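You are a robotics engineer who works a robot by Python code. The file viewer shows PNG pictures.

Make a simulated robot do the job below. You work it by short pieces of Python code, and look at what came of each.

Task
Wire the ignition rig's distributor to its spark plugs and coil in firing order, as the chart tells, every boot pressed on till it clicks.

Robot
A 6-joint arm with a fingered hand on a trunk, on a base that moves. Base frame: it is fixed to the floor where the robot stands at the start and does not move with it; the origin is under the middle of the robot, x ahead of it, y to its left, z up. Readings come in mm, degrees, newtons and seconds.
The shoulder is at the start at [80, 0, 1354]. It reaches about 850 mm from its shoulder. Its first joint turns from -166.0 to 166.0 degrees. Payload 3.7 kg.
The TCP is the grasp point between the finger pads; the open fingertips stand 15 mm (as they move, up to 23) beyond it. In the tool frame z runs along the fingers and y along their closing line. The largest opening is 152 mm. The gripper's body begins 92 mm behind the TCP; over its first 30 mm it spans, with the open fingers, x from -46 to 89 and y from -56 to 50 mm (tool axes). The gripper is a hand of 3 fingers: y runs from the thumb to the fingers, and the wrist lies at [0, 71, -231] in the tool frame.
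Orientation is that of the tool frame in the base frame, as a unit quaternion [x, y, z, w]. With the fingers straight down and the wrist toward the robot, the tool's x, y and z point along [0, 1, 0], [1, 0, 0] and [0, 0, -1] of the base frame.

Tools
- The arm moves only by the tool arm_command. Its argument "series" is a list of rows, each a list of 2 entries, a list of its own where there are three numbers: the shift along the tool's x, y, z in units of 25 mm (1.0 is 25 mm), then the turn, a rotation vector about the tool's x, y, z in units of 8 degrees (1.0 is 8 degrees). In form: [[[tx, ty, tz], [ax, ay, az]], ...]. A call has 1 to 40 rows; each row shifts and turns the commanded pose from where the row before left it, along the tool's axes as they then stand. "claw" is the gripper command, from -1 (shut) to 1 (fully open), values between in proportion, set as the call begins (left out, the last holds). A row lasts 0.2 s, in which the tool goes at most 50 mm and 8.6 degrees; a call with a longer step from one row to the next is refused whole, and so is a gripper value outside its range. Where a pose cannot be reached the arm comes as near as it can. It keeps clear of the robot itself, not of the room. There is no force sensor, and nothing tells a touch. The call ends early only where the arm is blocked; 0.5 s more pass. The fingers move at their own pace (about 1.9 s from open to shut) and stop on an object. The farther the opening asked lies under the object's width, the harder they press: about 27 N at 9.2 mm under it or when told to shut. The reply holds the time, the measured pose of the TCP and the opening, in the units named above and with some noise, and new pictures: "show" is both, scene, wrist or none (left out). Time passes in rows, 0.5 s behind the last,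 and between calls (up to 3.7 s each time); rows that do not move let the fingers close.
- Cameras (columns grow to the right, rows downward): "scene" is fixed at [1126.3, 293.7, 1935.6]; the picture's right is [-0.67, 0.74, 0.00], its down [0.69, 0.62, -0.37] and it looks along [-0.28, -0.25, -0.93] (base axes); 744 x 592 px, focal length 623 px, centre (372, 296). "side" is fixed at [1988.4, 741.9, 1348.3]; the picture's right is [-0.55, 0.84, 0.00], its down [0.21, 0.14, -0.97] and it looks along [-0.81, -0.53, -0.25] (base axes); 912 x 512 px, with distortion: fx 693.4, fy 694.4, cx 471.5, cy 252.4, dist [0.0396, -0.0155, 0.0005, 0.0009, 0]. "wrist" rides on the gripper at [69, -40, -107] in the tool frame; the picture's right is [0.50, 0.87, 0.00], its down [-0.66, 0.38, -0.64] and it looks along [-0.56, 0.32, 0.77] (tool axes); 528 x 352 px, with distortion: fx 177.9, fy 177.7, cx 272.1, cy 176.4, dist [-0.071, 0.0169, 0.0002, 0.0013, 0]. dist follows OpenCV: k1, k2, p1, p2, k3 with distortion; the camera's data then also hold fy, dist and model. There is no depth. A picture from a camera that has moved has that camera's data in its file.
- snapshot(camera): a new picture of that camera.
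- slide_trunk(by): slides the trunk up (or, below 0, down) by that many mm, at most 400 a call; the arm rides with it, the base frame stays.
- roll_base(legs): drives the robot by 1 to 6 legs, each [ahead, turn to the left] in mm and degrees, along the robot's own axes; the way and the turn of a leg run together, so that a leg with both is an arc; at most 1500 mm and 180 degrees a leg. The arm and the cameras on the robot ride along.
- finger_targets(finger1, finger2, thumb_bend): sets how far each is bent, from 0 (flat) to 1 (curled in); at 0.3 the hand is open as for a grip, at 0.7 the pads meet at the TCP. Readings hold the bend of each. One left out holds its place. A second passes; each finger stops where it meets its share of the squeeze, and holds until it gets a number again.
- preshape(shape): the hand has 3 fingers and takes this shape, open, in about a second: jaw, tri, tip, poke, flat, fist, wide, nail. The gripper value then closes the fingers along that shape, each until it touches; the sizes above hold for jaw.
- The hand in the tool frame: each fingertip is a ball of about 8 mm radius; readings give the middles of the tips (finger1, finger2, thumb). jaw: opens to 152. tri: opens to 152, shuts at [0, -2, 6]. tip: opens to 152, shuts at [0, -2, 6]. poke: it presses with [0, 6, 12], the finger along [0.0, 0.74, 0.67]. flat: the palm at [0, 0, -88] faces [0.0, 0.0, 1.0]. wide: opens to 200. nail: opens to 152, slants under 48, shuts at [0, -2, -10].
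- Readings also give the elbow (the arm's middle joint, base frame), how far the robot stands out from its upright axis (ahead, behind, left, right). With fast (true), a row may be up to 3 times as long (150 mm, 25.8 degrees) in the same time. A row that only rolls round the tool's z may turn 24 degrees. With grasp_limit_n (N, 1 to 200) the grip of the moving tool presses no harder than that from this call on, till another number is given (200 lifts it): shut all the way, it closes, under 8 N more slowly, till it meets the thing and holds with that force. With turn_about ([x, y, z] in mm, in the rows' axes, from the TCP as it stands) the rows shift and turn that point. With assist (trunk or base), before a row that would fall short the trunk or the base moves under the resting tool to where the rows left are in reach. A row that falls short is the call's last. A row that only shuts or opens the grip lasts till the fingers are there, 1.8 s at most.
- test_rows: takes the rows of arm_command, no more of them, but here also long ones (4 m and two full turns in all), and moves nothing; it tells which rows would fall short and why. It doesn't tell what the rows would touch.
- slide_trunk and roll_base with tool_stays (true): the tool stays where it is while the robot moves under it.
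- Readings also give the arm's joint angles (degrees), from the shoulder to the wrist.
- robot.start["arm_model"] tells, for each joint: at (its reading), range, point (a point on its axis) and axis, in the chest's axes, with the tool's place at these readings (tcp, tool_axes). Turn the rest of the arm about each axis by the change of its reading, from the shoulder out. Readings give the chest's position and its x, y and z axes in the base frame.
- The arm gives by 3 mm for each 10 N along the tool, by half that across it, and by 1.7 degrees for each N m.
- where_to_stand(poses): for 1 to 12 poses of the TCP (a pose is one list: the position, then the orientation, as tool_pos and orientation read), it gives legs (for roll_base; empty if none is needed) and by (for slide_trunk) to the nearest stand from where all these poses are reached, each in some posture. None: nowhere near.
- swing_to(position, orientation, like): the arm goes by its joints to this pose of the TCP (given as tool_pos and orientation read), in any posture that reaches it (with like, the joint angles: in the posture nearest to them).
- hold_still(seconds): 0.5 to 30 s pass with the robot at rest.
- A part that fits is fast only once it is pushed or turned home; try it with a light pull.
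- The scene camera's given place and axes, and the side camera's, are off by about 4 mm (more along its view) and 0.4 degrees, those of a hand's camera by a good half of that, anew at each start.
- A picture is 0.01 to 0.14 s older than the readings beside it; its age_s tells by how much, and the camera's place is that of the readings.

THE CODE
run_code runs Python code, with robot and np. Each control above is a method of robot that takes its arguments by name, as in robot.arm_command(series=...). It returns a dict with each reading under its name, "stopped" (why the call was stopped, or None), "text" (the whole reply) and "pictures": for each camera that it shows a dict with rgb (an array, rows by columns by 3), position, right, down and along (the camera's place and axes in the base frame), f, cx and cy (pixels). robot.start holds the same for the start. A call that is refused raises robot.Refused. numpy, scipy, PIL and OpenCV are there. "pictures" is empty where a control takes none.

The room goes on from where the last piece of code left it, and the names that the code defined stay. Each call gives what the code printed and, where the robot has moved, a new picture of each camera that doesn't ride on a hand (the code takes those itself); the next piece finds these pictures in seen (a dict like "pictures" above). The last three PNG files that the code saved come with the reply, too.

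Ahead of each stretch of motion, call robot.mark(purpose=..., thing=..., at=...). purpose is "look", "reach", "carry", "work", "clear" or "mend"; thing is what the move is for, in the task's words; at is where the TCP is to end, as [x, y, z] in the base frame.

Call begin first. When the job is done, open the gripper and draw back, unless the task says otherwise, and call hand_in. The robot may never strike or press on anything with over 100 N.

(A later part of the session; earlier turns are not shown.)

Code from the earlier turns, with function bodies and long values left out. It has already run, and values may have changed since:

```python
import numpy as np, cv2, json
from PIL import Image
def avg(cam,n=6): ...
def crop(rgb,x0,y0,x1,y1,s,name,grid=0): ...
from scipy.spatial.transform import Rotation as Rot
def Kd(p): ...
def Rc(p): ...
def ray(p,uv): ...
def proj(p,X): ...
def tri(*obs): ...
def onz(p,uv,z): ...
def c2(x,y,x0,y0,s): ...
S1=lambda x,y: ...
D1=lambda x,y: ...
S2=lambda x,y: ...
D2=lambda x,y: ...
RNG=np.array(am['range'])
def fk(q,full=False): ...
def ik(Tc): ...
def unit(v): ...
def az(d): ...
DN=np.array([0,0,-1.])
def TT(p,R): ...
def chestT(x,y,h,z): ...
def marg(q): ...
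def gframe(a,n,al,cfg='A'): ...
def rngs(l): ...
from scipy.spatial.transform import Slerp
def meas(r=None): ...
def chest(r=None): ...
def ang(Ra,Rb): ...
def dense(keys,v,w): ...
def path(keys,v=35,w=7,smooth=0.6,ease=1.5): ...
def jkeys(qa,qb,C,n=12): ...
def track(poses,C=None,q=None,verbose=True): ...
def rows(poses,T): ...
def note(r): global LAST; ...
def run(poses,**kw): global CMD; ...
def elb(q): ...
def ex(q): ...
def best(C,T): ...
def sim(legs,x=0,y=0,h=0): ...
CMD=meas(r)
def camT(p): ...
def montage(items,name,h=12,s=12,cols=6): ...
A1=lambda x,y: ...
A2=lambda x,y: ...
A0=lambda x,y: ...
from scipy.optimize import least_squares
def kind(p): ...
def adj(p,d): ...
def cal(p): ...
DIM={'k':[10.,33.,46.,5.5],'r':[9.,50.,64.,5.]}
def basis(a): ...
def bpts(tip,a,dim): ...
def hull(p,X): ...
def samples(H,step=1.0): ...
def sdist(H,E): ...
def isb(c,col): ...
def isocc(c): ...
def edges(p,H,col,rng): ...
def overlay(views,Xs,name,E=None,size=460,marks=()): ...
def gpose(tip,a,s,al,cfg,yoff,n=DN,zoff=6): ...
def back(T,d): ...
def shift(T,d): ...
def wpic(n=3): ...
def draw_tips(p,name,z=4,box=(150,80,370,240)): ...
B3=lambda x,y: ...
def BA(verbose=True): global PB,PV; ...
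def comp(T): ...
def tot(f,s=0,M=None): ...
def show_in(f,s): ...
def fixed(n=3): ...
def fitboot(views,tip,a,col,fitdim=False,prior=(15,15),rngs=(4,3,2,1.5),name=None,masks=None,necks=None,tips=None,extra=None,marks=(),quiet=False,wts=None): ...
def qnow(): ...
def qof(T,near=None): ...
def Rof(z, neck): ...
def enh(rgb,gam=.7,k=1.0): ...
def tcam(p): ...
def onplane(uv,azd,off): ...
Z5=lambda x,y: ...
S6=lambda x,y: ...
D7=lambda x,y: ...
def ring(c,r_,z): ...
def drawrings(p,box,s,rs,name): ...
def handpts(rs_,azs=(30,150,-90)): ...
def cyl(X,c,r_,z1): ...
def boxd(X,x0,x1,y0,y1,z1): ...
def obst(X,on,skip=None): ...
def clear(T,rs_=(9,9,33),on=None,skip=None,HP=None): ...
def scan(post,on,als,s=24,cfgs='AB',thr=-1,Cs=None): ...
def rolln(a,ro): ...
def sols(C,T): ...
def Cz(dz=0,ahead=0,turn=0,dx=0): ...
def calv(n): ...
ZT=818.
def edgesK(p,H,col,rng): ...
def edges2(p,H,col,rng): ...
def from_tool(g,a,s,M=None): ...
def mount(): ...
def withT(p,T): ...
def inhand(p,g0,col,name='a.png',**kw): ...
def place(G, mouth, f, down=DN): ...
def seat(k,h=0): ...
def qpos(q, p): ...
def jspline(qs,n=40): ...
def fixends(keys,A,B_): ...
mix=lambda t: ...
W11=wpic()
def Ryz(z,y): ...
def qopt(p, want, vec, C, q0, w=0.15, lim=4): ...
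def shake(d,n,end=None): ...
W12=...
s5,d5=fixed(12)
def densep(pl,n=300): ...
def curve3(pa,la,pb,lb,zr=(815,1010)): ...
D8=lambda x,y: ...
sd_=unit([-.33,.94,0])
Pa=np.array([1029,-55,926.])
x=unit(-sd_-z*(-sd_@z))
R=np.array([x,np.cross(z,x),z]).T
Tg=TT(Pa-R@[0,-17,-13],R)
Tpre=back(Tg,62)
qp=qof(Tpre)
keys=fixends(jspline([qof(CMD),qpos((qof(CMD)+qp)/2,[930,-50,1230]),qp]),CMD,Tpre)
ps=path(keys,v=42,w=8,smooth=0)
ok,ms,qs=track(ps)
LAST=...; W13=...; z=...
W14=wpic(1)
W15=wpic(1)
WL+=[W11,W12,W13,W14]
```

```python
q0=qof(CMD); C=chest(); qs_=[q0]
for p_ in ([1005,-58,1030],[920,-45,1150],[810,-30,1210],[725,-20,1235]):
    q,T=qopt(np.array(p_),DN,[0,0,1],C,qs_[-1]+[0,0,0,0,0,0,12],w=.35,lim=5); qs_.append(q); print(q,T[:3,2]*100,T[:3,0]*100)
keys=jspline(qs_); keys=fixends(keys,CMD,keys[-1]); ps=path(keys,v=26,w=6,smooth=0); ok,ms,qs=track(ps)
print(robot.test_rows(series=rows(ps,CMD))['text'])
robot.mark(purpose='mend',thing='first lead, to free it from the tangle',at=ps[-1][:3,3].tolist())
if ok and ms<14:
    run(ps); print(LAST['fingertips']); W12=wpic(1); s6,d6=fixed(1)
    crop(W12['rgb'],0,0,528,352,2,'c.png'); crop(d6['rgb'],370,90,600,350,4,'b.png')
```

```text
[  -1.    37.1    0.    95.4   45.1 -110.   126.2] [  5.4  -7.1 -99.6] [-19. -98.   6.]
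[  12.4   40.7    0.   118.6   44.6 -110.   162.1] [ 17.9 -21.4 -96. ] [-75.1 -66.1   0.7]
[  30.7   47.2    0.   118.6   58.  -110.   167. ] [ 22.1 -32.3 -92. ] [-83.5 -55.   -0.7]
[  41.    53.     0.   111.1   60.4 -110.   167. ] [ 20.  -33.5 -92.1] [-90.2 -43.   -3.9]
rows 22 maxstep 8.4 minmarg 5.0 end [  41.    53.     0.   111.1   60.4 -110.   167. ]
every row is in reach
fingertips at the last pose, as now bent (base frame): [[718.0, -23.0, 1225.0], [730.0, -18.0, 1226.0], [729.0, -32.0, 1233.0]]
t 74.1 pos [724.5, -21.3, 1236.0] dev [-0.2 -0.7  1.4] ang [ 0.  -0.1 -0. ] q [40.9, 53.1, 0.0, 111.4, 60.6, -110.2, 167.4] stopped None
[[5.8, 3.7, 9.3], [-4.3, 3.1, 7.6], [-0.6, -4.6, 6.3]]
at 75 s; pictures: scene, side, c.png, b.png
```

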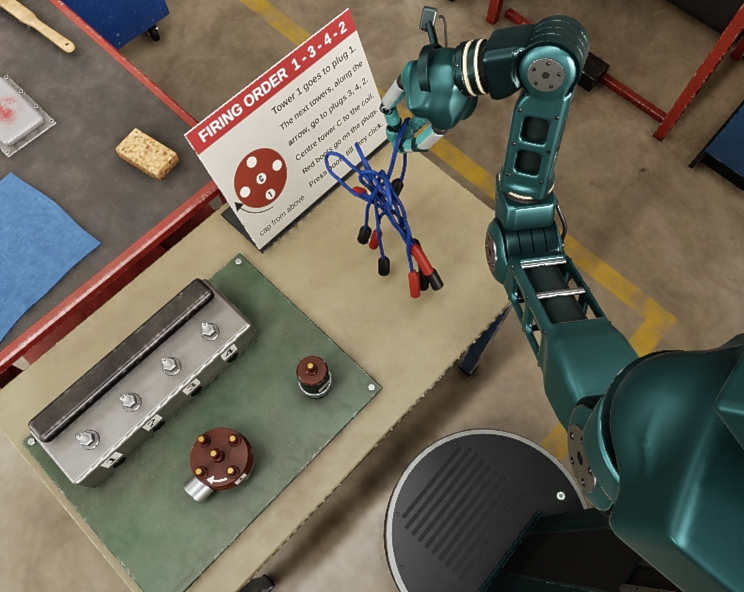

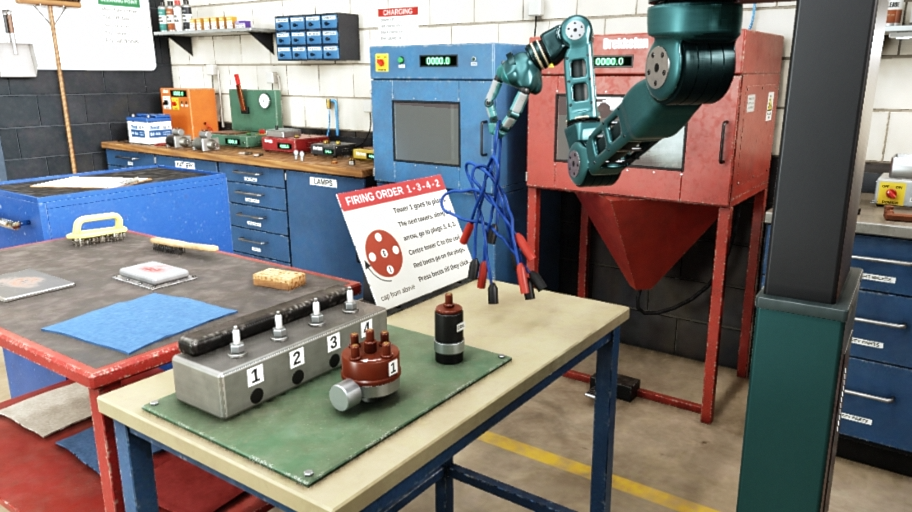

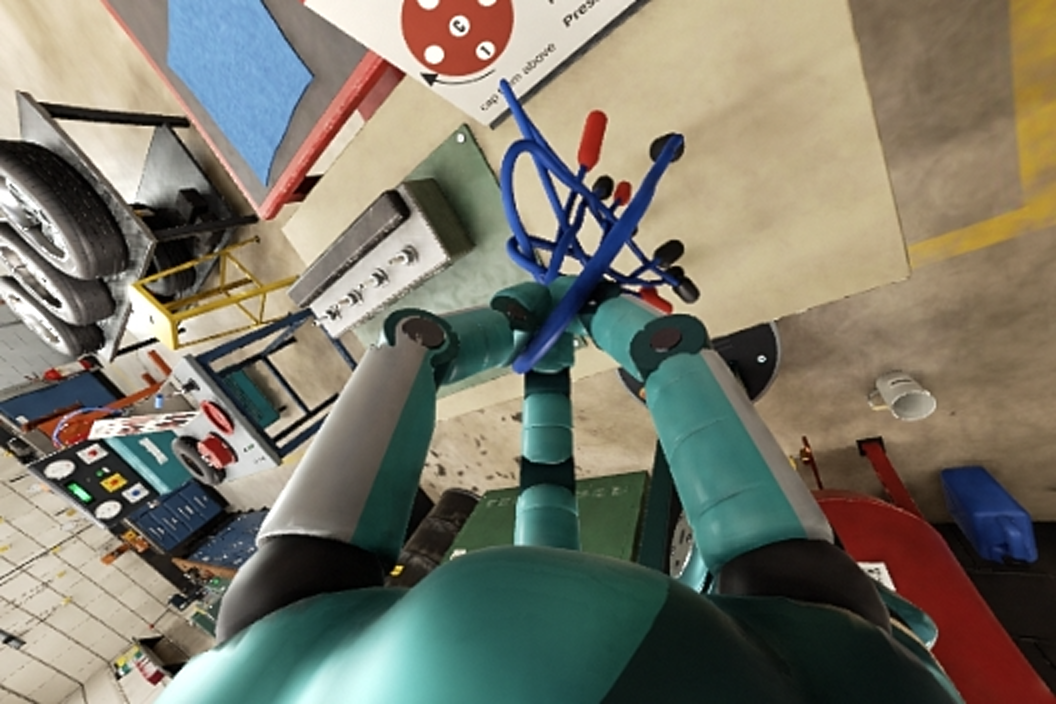

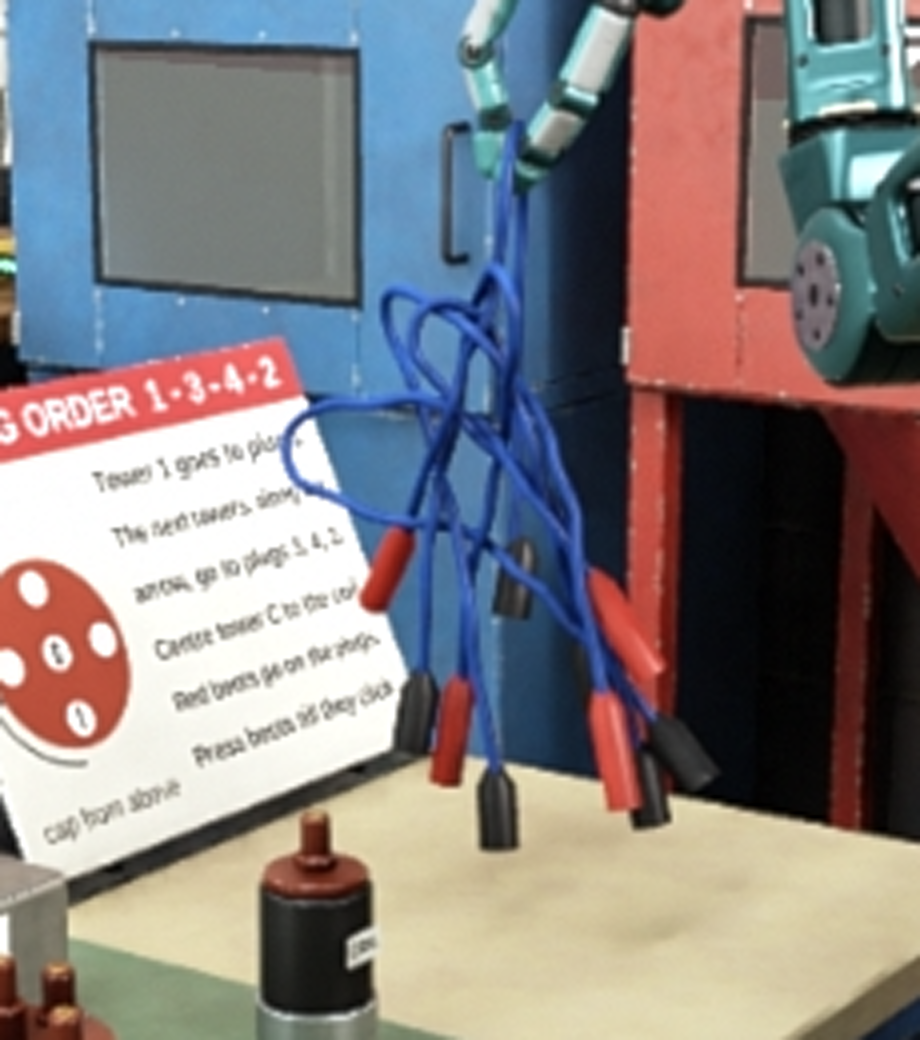

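```python
def shakeposes(d,n,per=1):
    B0=CMD.copy(); q0=qof(B0); T=chest()@fk(qpos(q0,B0[:3,3]+d)); ps=[]; D=dense([B0,T],1e9,1e9)
    sl=Slerp([0,1],Rot.from_matrix([B0[:3,:3],T[:3,:3]])); at=lambda t:TT(B0[:3,3]*(1-t)+T[:3,3]*t,sl(t).as_matrix())
    for i in range(n): ps+=[at((k+1)/per) for k in range(per)]+[at(1-(k+1)/per) for k in range(per)]
    return ps
ps=shakeposes(np.array([0,0,110.]),5); ok,ms,qs=track(ps)
robot.mark(purpose='mend',thing='first lead, to shake it free of the tangle',at=CMD[:3,3].tolist())
if ok and min(marg(q) for q in qs)>1:
    run(ps,fast=True); print(LAST['fingertips']); W12=wpic(1); s6,d6=fixed(1)
    crop(W12['rgb'],130,0,430,240,3,'c.png'); crop(d6['rgb'],370,90,600,350,4,'b.png')
```

```text
rows 10 maxstep 11.0 minmarg 4.9 end [  41.    53.     0.   111.3   60.5 -110.1  167.1]
t 78.5 pos [720.9, -19.6, 1237.3] dev [-3.8  1.   2.7] ang [ 0.1  0.1 -0.2] q [41.3, 53.3, 0.0, 111.2, 60.8, -110.3, 167.3] stopped None
[[5.8, 3.7, 9.3], [-4.3, 3.1, 7.6], [-0.6, -4.6, 6.3]]
at 80 s; pictures: scene, side, c.png, b.png
```

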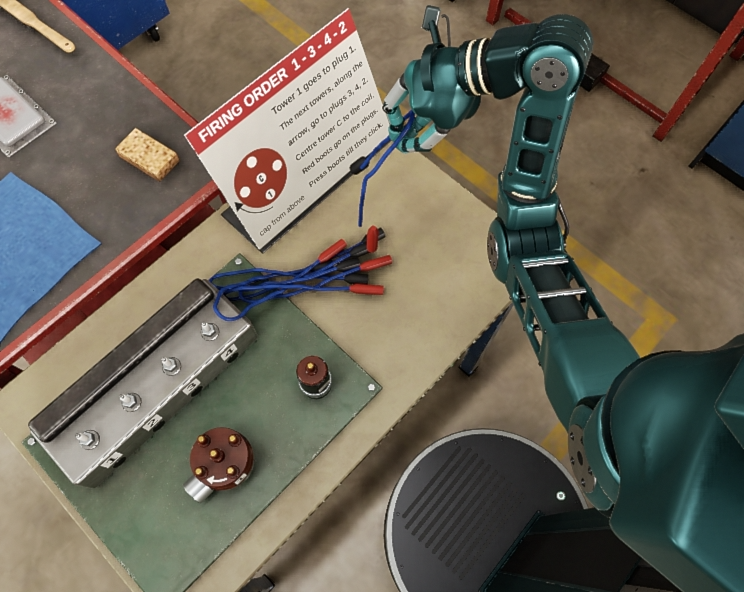

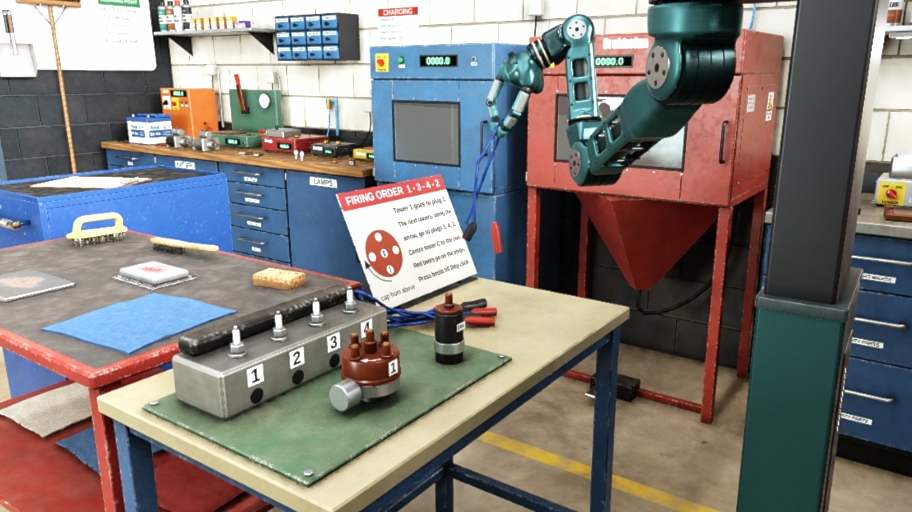

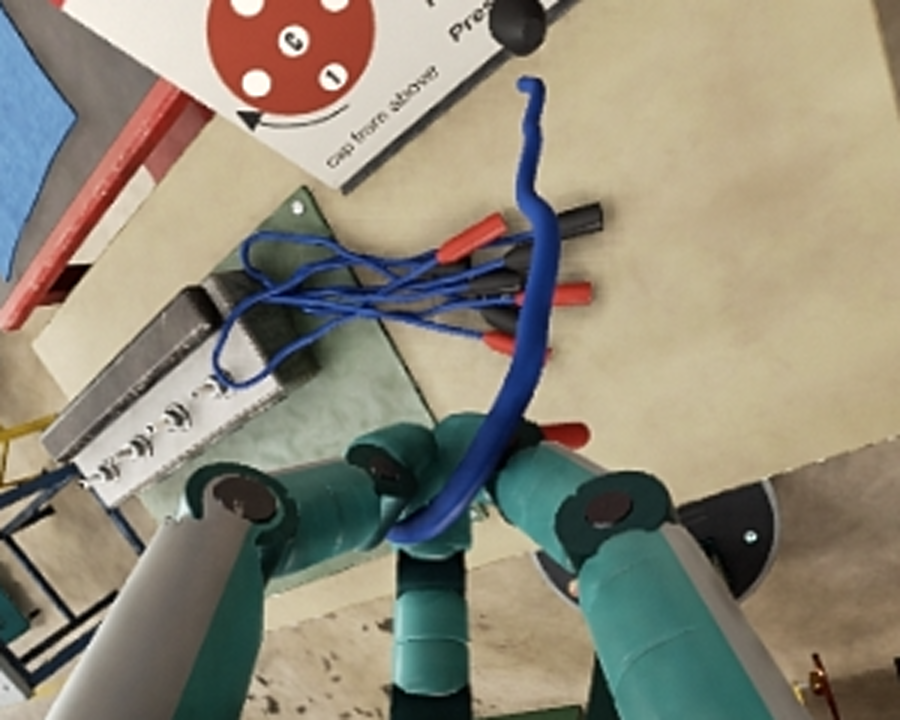

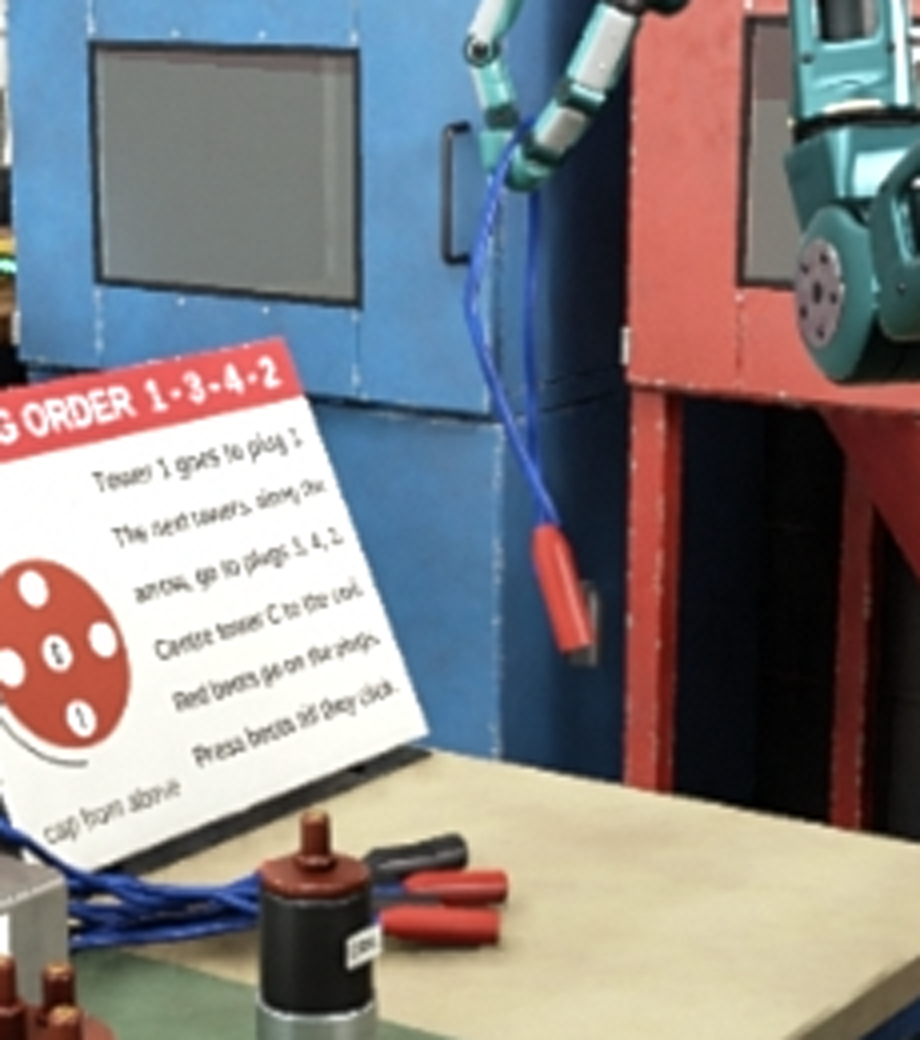

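```python
s6,d6=fixed(1); crop(d6['rgb'],420,90,560,290,4,'b.png'); crop(enh(avg('scene',8)['rgb'],.8,.6),200,215,400,335,7,'a.png',10)
for p_ in ([580,120],[700,110],[800,110],[1020,140],[1340,60]):
    for cfg in 'AB':
        o=[]
        for f in range(0,360,15):
            s=sols(chest(),gpose([*p_,830],az(f),19,28,cfg,-15))
            if s: o.append(f'{f}:'+'/'.join(str(int(q[6]))+('f' if q[5]>0 else '') for q in s))
        print(p_,cfg,' '.join(o))
```

```text
[580, 120] A 0:118 195:-43 210:-57 225:-71 240:-87 255:-108 270:-133 285:-158 315:163 330:149 345:134
[580, 120] B 90:-124 105:-139 120:-153 135:-168 165:150 180:125 195:101 210:82 225:66 240:53
[700, 110] A 0:138 15:126 30:114 45:102 60:88 225:-57 240:-70 255:-86 270:-109 285:-138 300:-164 330:161 345:149
[700, 110] B 60:-95 75:-108 90:-120 105:-131 120:-143 135:-154 150:-168 180:152 195:124 210:98 225:78 240:63 255:51
[800, 110] A 0:148 15:138 30:128 45:118 240:-54 345:159
[800, 110] B 90:-113 105:-123 120:-133 135:-143 150:-153 165:-165 255:60
[1020, 140] A 15:166 30:154 45:144 60:135 75:126 285:-55
[1020, 140] B 150:-126 165:-136 180:-145 195:-155 210:-166 300:55
[1340, 60] A 0:-116 15:-142 30:11f/-168 45:-13f/166 300:-41 315:-59 330:-75 345:-94
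[1340, 60] B 225:32f/-147 240:6f 255:161 270:134 285:109 300:88 315:70 330:54 345:36
at 87 s; pictures: b.png, a.png
```

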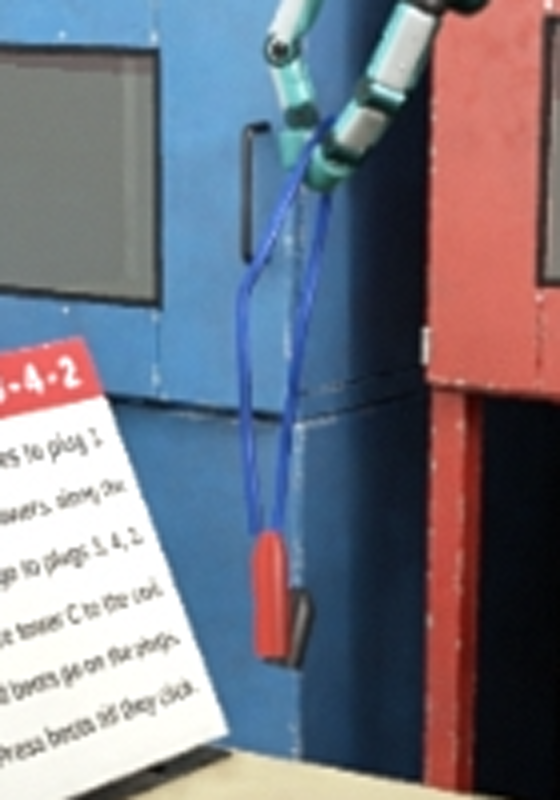

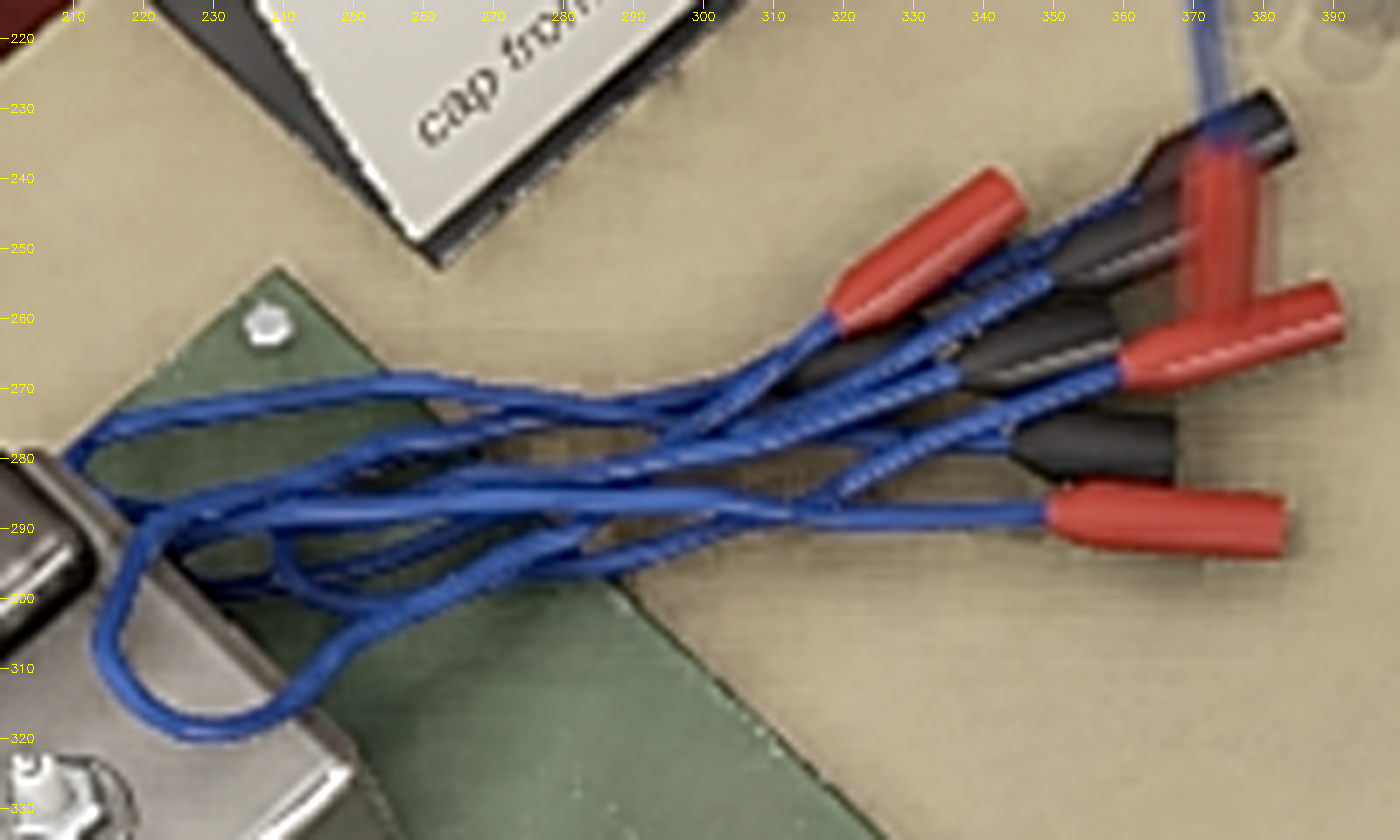

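```python
def qopt2(p,zw,xw,q0,C=None,wx=.6,lim=5,w=.03):
    C=chest() if C is None else C
    def f(x):
        q=np.insert(x,2,0); T=C@fk(q); return np.r_[(T[:3,3]-p)*2,(T[:3,2]-unit(zw))*57,(T[:3,0]-unit(xw))*57*wx,(x-np.delete(q0,2))[3:]*w,max(0,28-ex(q))]
    lo,hi=np.delete(RNG[:,0],2)+lim,np.delete(RNG[:,1],2)-lim; lo[2]=22
    s=least_squares(f,np.clip(np.delete(q0,2),lo+.1,hi-.1),bounds=(lo,hi)); q=np.insert(s.x,2,0); return q,C@fk(q)
s6,d6=fixed(1); crop(s6['rgb'],330,130,450,290,5,'a.png',10)
P0=np.array([625,80,818.]); dirn=unit([1,.12,0]); qs_=[qof(CMD)]
for th,rad,xa in ((3,300,255),(25,282,270),(52,282,275),(72,282,275),(86,280,275)):
    p_=P0+rad*(dirn*np.sin(np.radians(th))+np.array([0,0,1])*np.cos(np.radians(th))); q,T=qopt2(p_,DN,az(xa),qs_[-1]); qs_.append(q); print(p_,q,T[:3,2]*100,T[:3,0]*100,clear(T,(6,6,6)),round(ex(q)))
keys=jspline(qs_); keys=fixends(keys,CMD,keys[-1]); ps=path(keys,v=30,w=7,smooth=0); ok,ms,qs=track(ps)
print(robot.test_rows(series=rows(ps,CMD))['text'])
```

```text
[ 640.6   81.9 1117.6] [  60.9   33.8    0.   115.1   74.6 -110.   141.3] [ 14.4 -40.4 -90.3] [-86.3 -49.8   8.4] (284.1, 'table', 'f2') 187
[ 743.3   94.2 1073.6] [  53.5   19.3    0.   130.4   74.6 -110.   140.1] [ 17.6 -39.7 -90.1] [-78.3 -61.   11.6] (239.8, 'table', 'f2') 167
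[845.6 106.5 991.6] [  31.4    3.4    0.   138.2   53.8 -110.   126.2] [  3.7 -27.3 -96.1] [-60.2 -77.4  19.7] (126.1, 'coilbody', 'th') 127
[891.3 112.  905.1] [  17.3    0.2    0.   124.4   43.9 -110.   109.4] [ -2.2 -12.1 -99.2] [-29.5 -94.8  12.2] (54.5, 'coilbody', 'th') 114
[902.3 113.3 837.5] [  14.2    1.8    0.   107.9   41.6 -110.    93.4] [ -1.9  -3.7 -99.9] [ -4.8 -99.8   3.8] (5.2, 'table', 'f2') 124
rows 22 maxstep 6.9 minmarg 4.8 end [  14.2    1.8    0.   107.9   41.6 -110.    93.5]
every row is in reach
fingertips at the last pose, as now bent (base frame): [[898.0, 107.0, 830.0], [899.0, 117.0, 830.0], [906.0, 113.0, 832.0]]
at 92 s; pictures: scene, side, a.png
```

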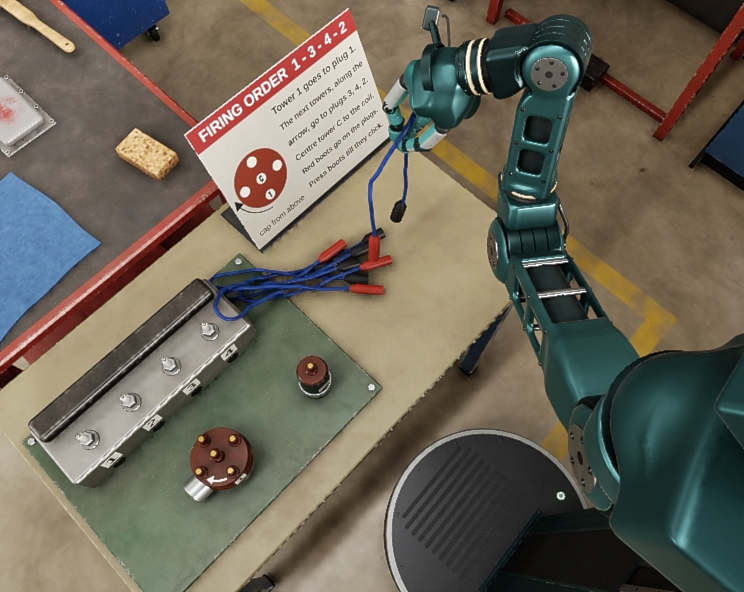

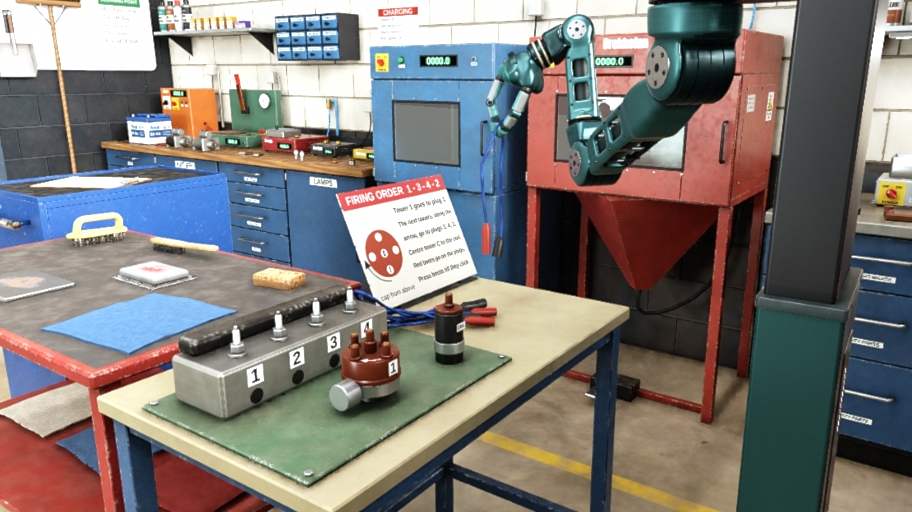

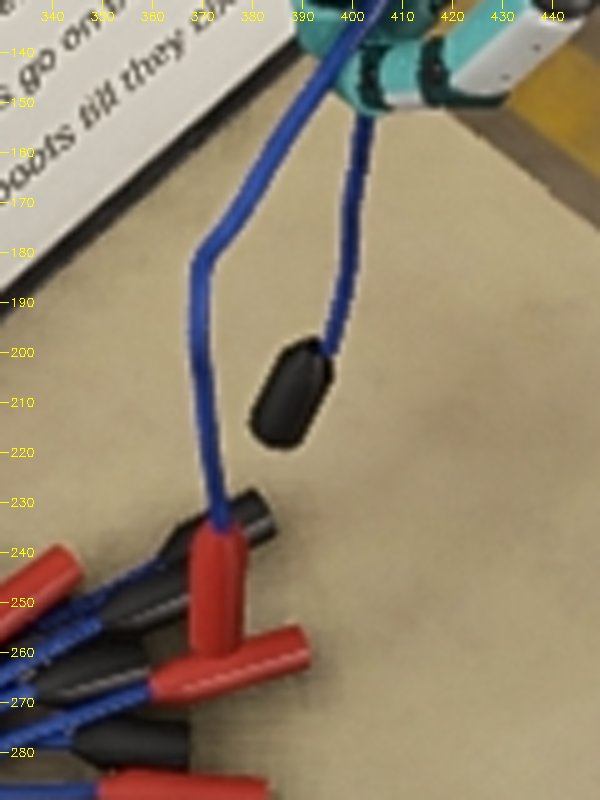

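```python
robot.mark(purpose='carry',thing='first lead, laid flat to take it by its boot',at=ps[-1][:3,3].tolist())
run(ps); W12=wpic(1); s6,d6=fixed(1)
crop(W12['rgb'],0,0,528,352,2,'c.png'); crop(d6['rgb'],430,270,640,380,5,'b.png')
```

```text
t 97.7 pos [900.8, 113.6, 838.2] dev [-1.7  0.4  0.9] ang [ 0.2 -0.  -0.1] q [14.5, 1.9, 0.0, 107.8, 41.7, -110.4, 93.5] stopped None
at 98 s; pictures: scene, side, c.png, b.png
```

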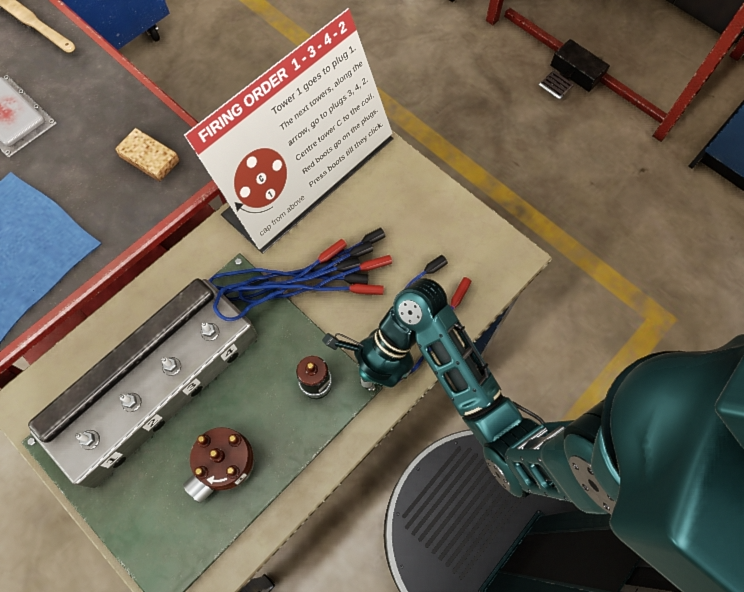

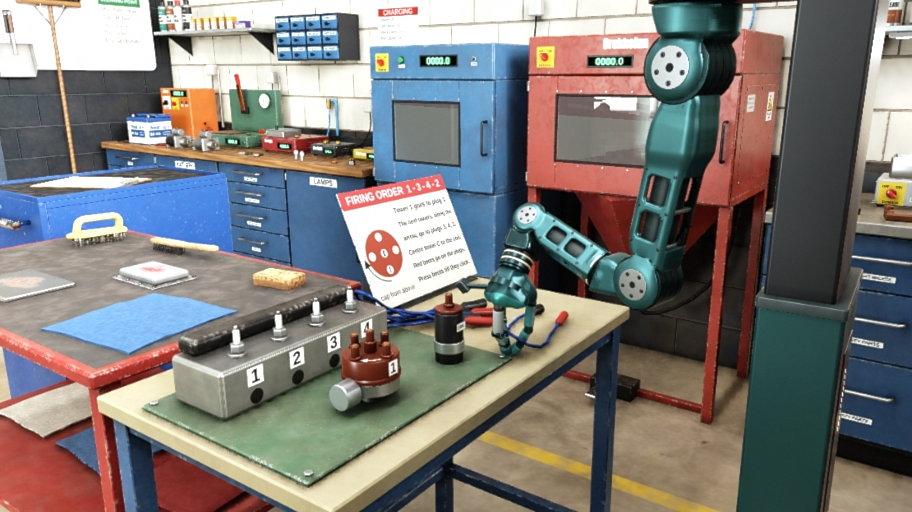

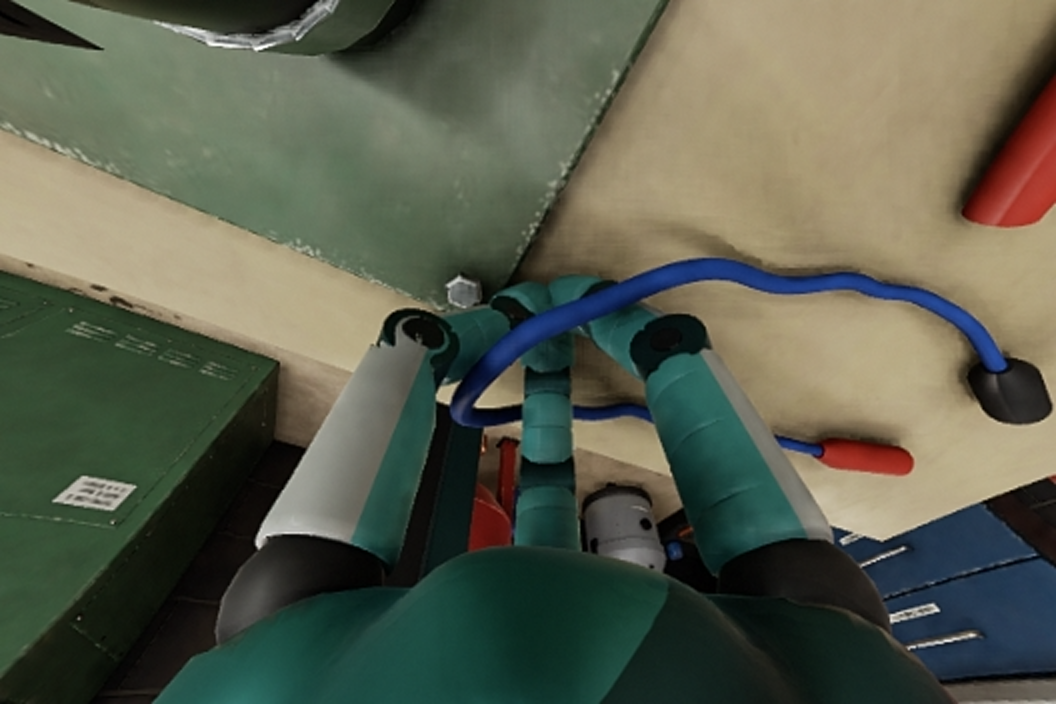

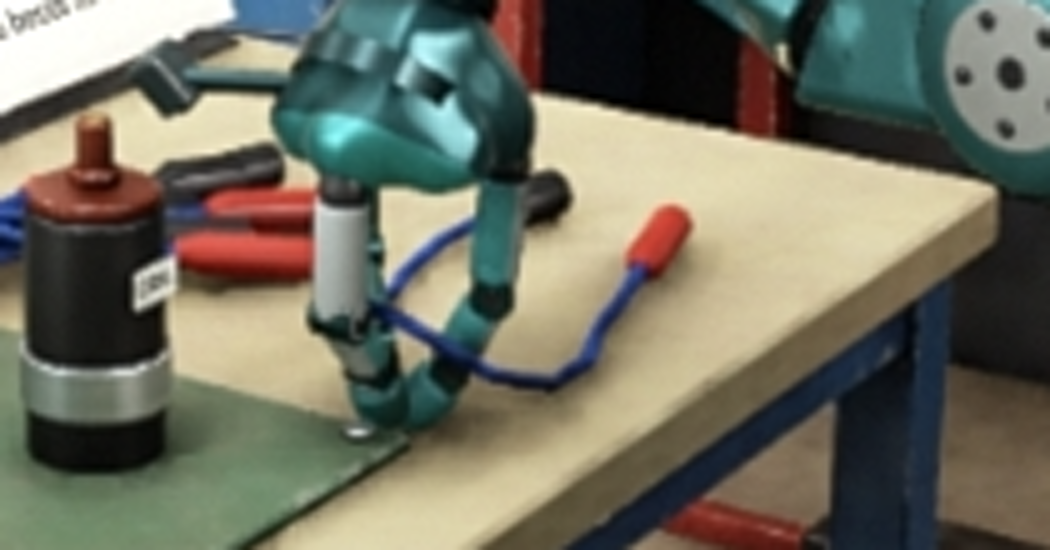

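```python
s6,d6=fixed(4); W16=wpic()
def guess(p,neck,tip,col,z=None):
    z=ZT+DIM[col][0] if z is None else z; n=onz(p,neck,z); t=onz(p,tip,z); a=unit(t-n); return (n+t)/2+a*DIM[col][2]/2,a
g=guess(s6,(425.5,270.5),(444.5,258),'k')
kb=fitboot([s6,cal(W16)],*g,'k',name='a.png',rngs=(5,3,2,1.5),prior=(8,15),extra=lambda t,a:[(t[2]-829.5)/1.5])
g=guess(s6,(452.5,308),(468,279),'r'); rb=fitboot([s6,cal(W16),d6],*g,'r',name='b.png',rngs=(5,3,2,1.5))
Tg=gpose(kb[0],kb[1],19.5,29,'B',-14.5,zoff=7.5); print(sols(chest(),Tg),clear(Tg,(12.5,12.5,42)))
```

```text
tip [653.7  50.  831.5] az 167.6 el 1.0 a [-97.7  21.4   1.8] [(64, 0.97), (101, 0.12)]
tip [654.7 111.1 828.2] az 194.6 el 1.1 a [-96.8 -25.1   2. ] [(78, 0.36), (107, 0.3), (44, 0.32)]
[array([ 18.3,   5.9,   0. ,  95.7, -22.5, -58.3, 168.1])] (1.0, 'table', 'f2')
at 98 s; pictures: a.png, b.png
```

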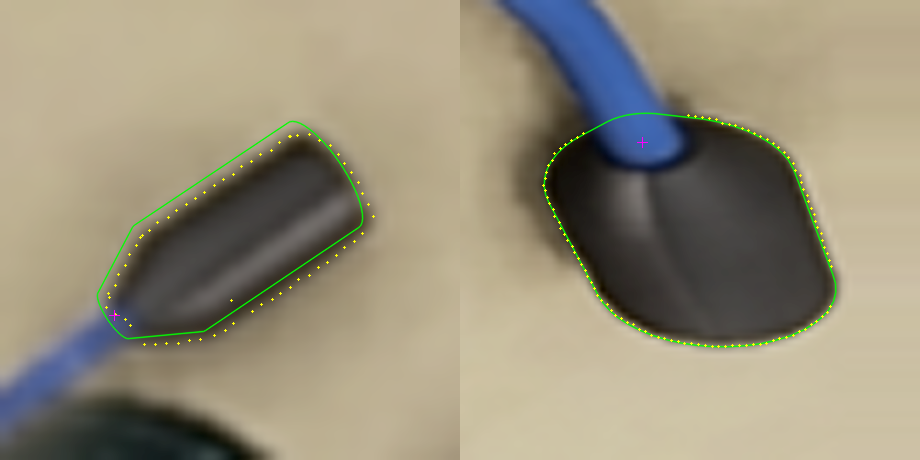

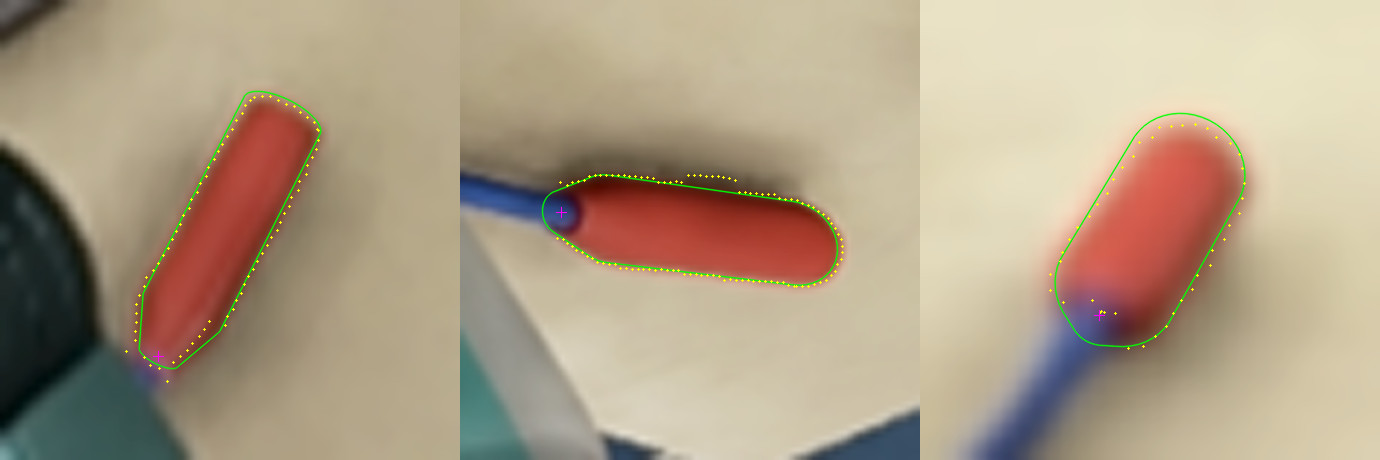

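```python
def yawed(a,d): return Rot.from_euler('z',d,degrees=True).apply(a)
def gpose2(f,s,al,cfg,yoff,zoff=7.5,yaw=0,roll=0,lift=0):
    c=f[0]-f[1]*s; a=yawed(f[1],yaw); return shift(gpose(c+a*s,a,s,al,cfg,yoff,rolln(a,roll),zoff),[0,0,lift])
robot.mark(purpose='clear',thing='first lead',at=(CMD[:3,3]+[-20,0,60]).tolist())
run([shift(CMD,[-3,0,8])]); LAST=robot.finger_targets(finger1=0.68,finger2=0.68,thumb_bend=0.52)
Tg=gpose2(kb,19.5,29,'B',-15.5,yaw=5); Tpre=back(Tg,48)
K1=shift(CMD,[-20,0,8]); K2=shift(CMD,[-26,0,55]); K2[:3,:3]=Rot.from_euler('x',-8,degrees=True).as_matrix()@K2[:3,:3]
qa,qb=qof(K2),qof(Tpre); print(qa,qb)
keys=[CMD,K1]+fixends(jspline([qa,qpos((qa+qb)/2,[790,85,915]),qb],12),K2,Tpre); ps=path(keys,v=30,w=8,smooth=.25); ok,ms,qs=track(ps); print(min(clear(T,(12,12,43))[0] for T in ps))
if ok and ms<15:
    robot.mark(purpose='reach',thing='black boot of the first lead',at=Tg[:3,3].tolist())
    run(ps); W17=wpic(); WL.append(W17); s6,d6=fixed(3); crop(W17['rgb'],0,0,528,352,2,'c.png')
    kb=fitboot([cal(W17)],kb[0],kb[1],'k',name='a.png',rngs=(8,5,3,2,1.5),prior=(10,20),extra=lambda t,a:[(t[2]-a[2]*15-829.5)/1.]); show_in(kb,19.5)
```

```text
t 98.4 pos [898.6, 113.1, 845.0] dev [-0.9 -0.1 -0.3] ang [ 0.2 -0.  -0.1] q [15.1, 2.3, 0.0, 109.0, 42.2, -111.9, 94.3] stopped None
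None [ 15.7   4.6   0.  106.5 -19.  -66.3 162. ]
Traceback (most recent call last):
  File "code62", line 10, in <module>
    keys=[CMD,K1]+fixends(jspline([qa,qpos((qa+qb)/2,[790,85,915]),qb],12),K2,Tpre); ps=path(keys,v=30,w=8,smooth=.25); ok,ms,qs=track(ps); print(min(clear(T,(12,12,43))[0] for T in ps))
                                            ~~^~~
TypeError: unsupported operand type(s) for +: 'NoneType' and 'float'
at 100 s; pictures: scene, side
```

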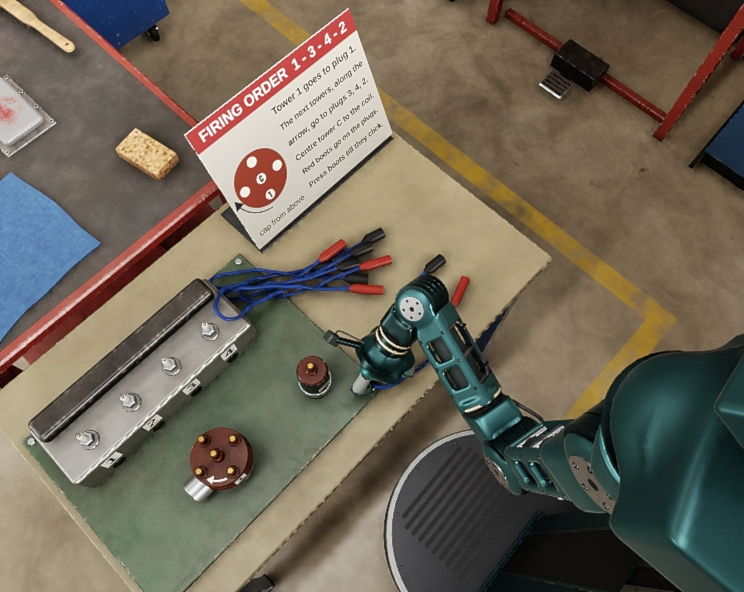

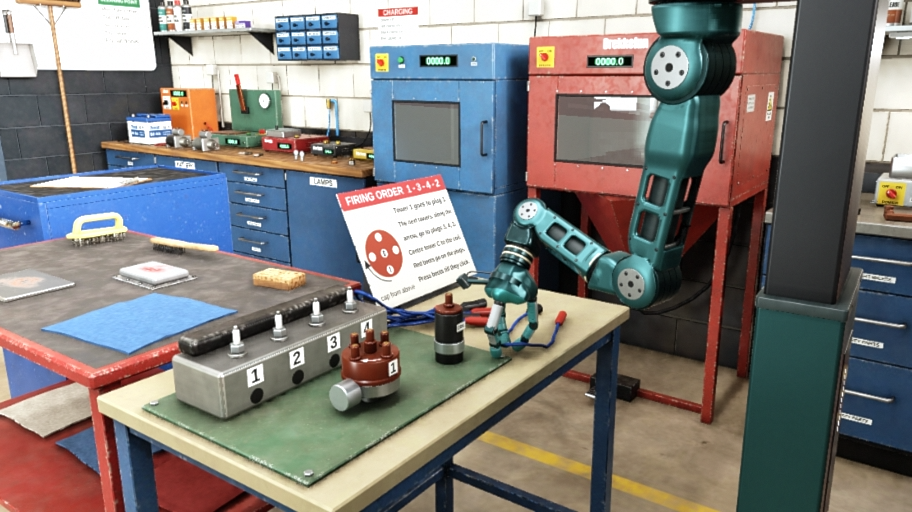

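```python
s6,d6=fixed(3); kb=fitboot([s6],kb[0],kb[1],'k',rngs=(5,3,2,1.5),prior=(8,15),extra=lambda t,a:[(t[2]-829.5)/.3,a[2]*100],name='b.png')
Tg=gpose2(kb,19.5,29,'B',-15.5,yaw=3); Tpre=back(Tg,48); qb=qof(Tpre); q0=qof(CMD); p0=CMD[:3,3]
qs_=[q0,qpos(q0,p0+[-20,0,6]),qpos(q0+(qb-q0)*.04,p0+[-30,0,58]),qpos((q0+qb)/2,[790,85,920]),qb]
keys=fixends(jspline(qs_),CMD,Tpre); ps=path(keys,v=28,w=8,smooth=0); ok,ms,qs=track(ps); print(min(clear(T,(12,12,43))[0] for T in ps),sols(chest(),Tg))
if ok and ms<15:
    robot.mark(purpose='reach',thing='black boot of the first lead',at=Tg[:3,3].tolist())
    run(ps); W17=wpic(); WL.append(W17); crop(W17['rgb'],0,0,528,352,2,'c.png')
    kb2=fitboot([cal(W17)],kb[0],kb[1],'k',name='a.png',rngs=(8,5,3,2,1.5),prior=(10,20),extra=lambda t,a:[(t[2]-a[2]*15-829.5)/1.]); show_in(kb2,19.5)
```

```text
tip [653.6  47.7 829.5] az 172.6 el -0.1 a [-99.2  12.9  -0.1] [(62, 0.09)]
rows 15 maxstep 8.7 minmarg 3.4 end [ 17.5   3.9   0.  107.7 -14.4 -65.7 157.5]
6.1 [array([ 21.5,   3.7,   0. ,  98.7, -12.3, -55.9, 155.6])]
t 103.2 pos [701.1, 58.2, 880.0] dev [ 0.2 -0.4  1.9] ang [-0.1 -0.1  0. ] q [17.6, 3.7, 0.0, 108.1, -14.2, -66.0, 157.3] stopped None
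tip [667.1  29.5 857.4] az 208.6 el -3.5 a [-87.7 -47.7  -6.1] [(60, 0.83)]
grip pt in tool [  3.1 -20.6  26.2] axis [ 70.4 -54.3  45.8] tilt 27.3 beyond tips 16.8
at 103 s; pictures: scene, side, b.png, c.png, a.png
```

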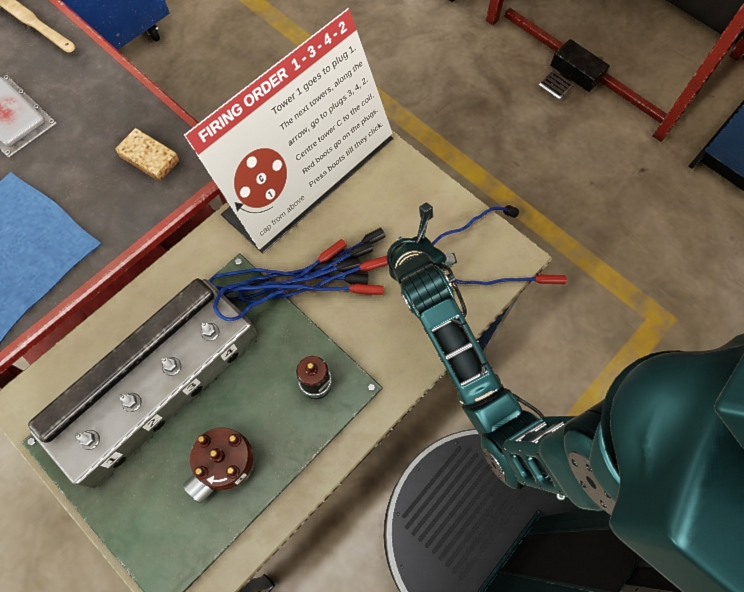

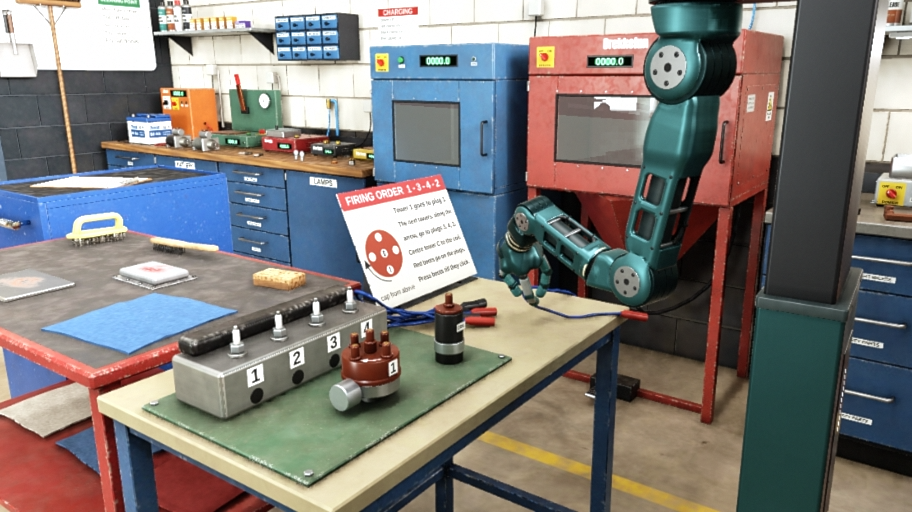

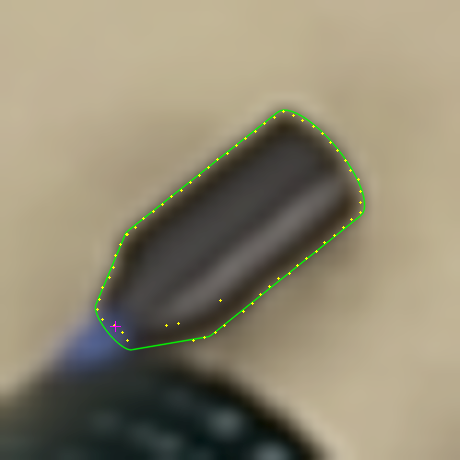

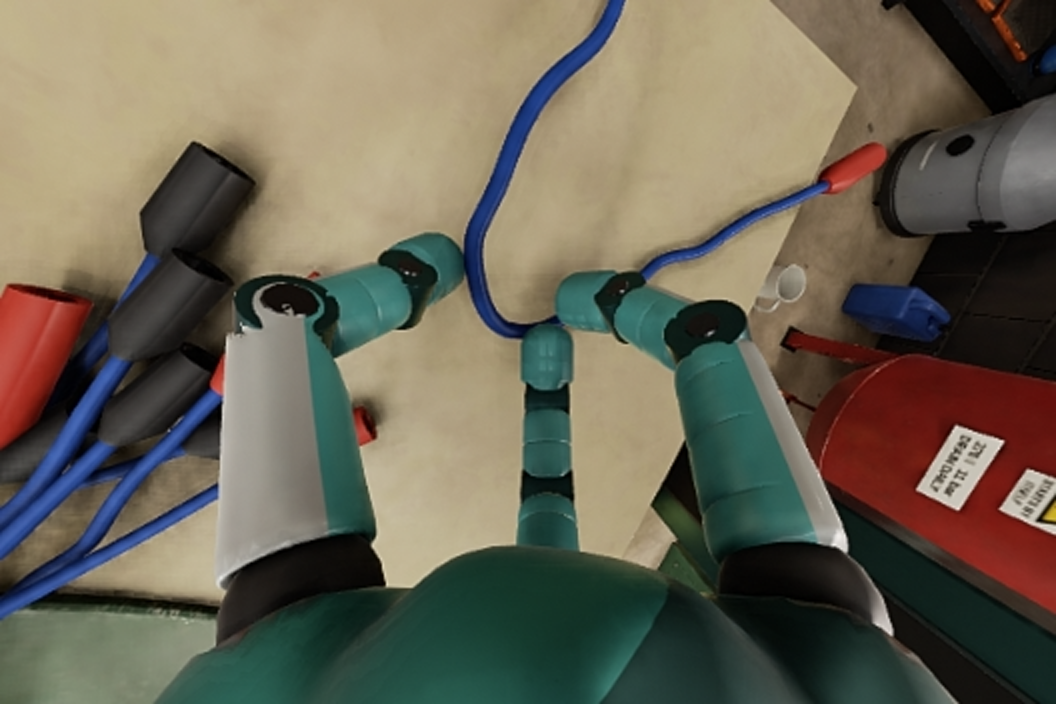

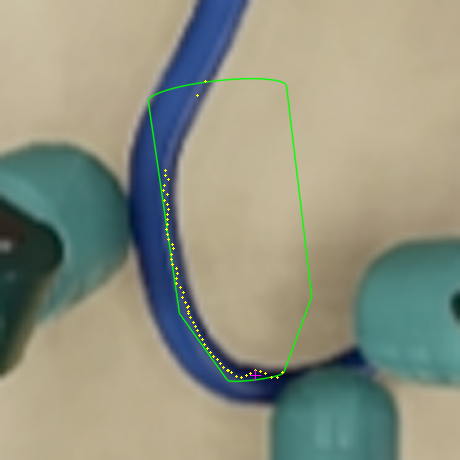

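```python
s6,d6=fixed(6); crop(enh(s6['rgb'],.8,.5),410,180,580,310,7,'a.png',10); crop(enh(d6['rgb'],.8,.5),500,260,660,340,8,'b.png',10)
curve3(cal(W17),[(305,12),(270,46),(256,72),(244,100),(237,130),(243,155),(258,165)],s6,[(435,242),(445,235),(466,227),(478,215),(492,209),(503,210)])
```

```text
(305, 12) [[578.0, 44.0, 850.0]]
(270, 46) [[618.0, 28.0, 854.0]]
(256, 72) [[645.0, 25.0, 867.0]]
(244, 100) []
(237, 130) []
(243, 155) []
(258, 165) []
at 103 s; pictures: a.png, b.png
```

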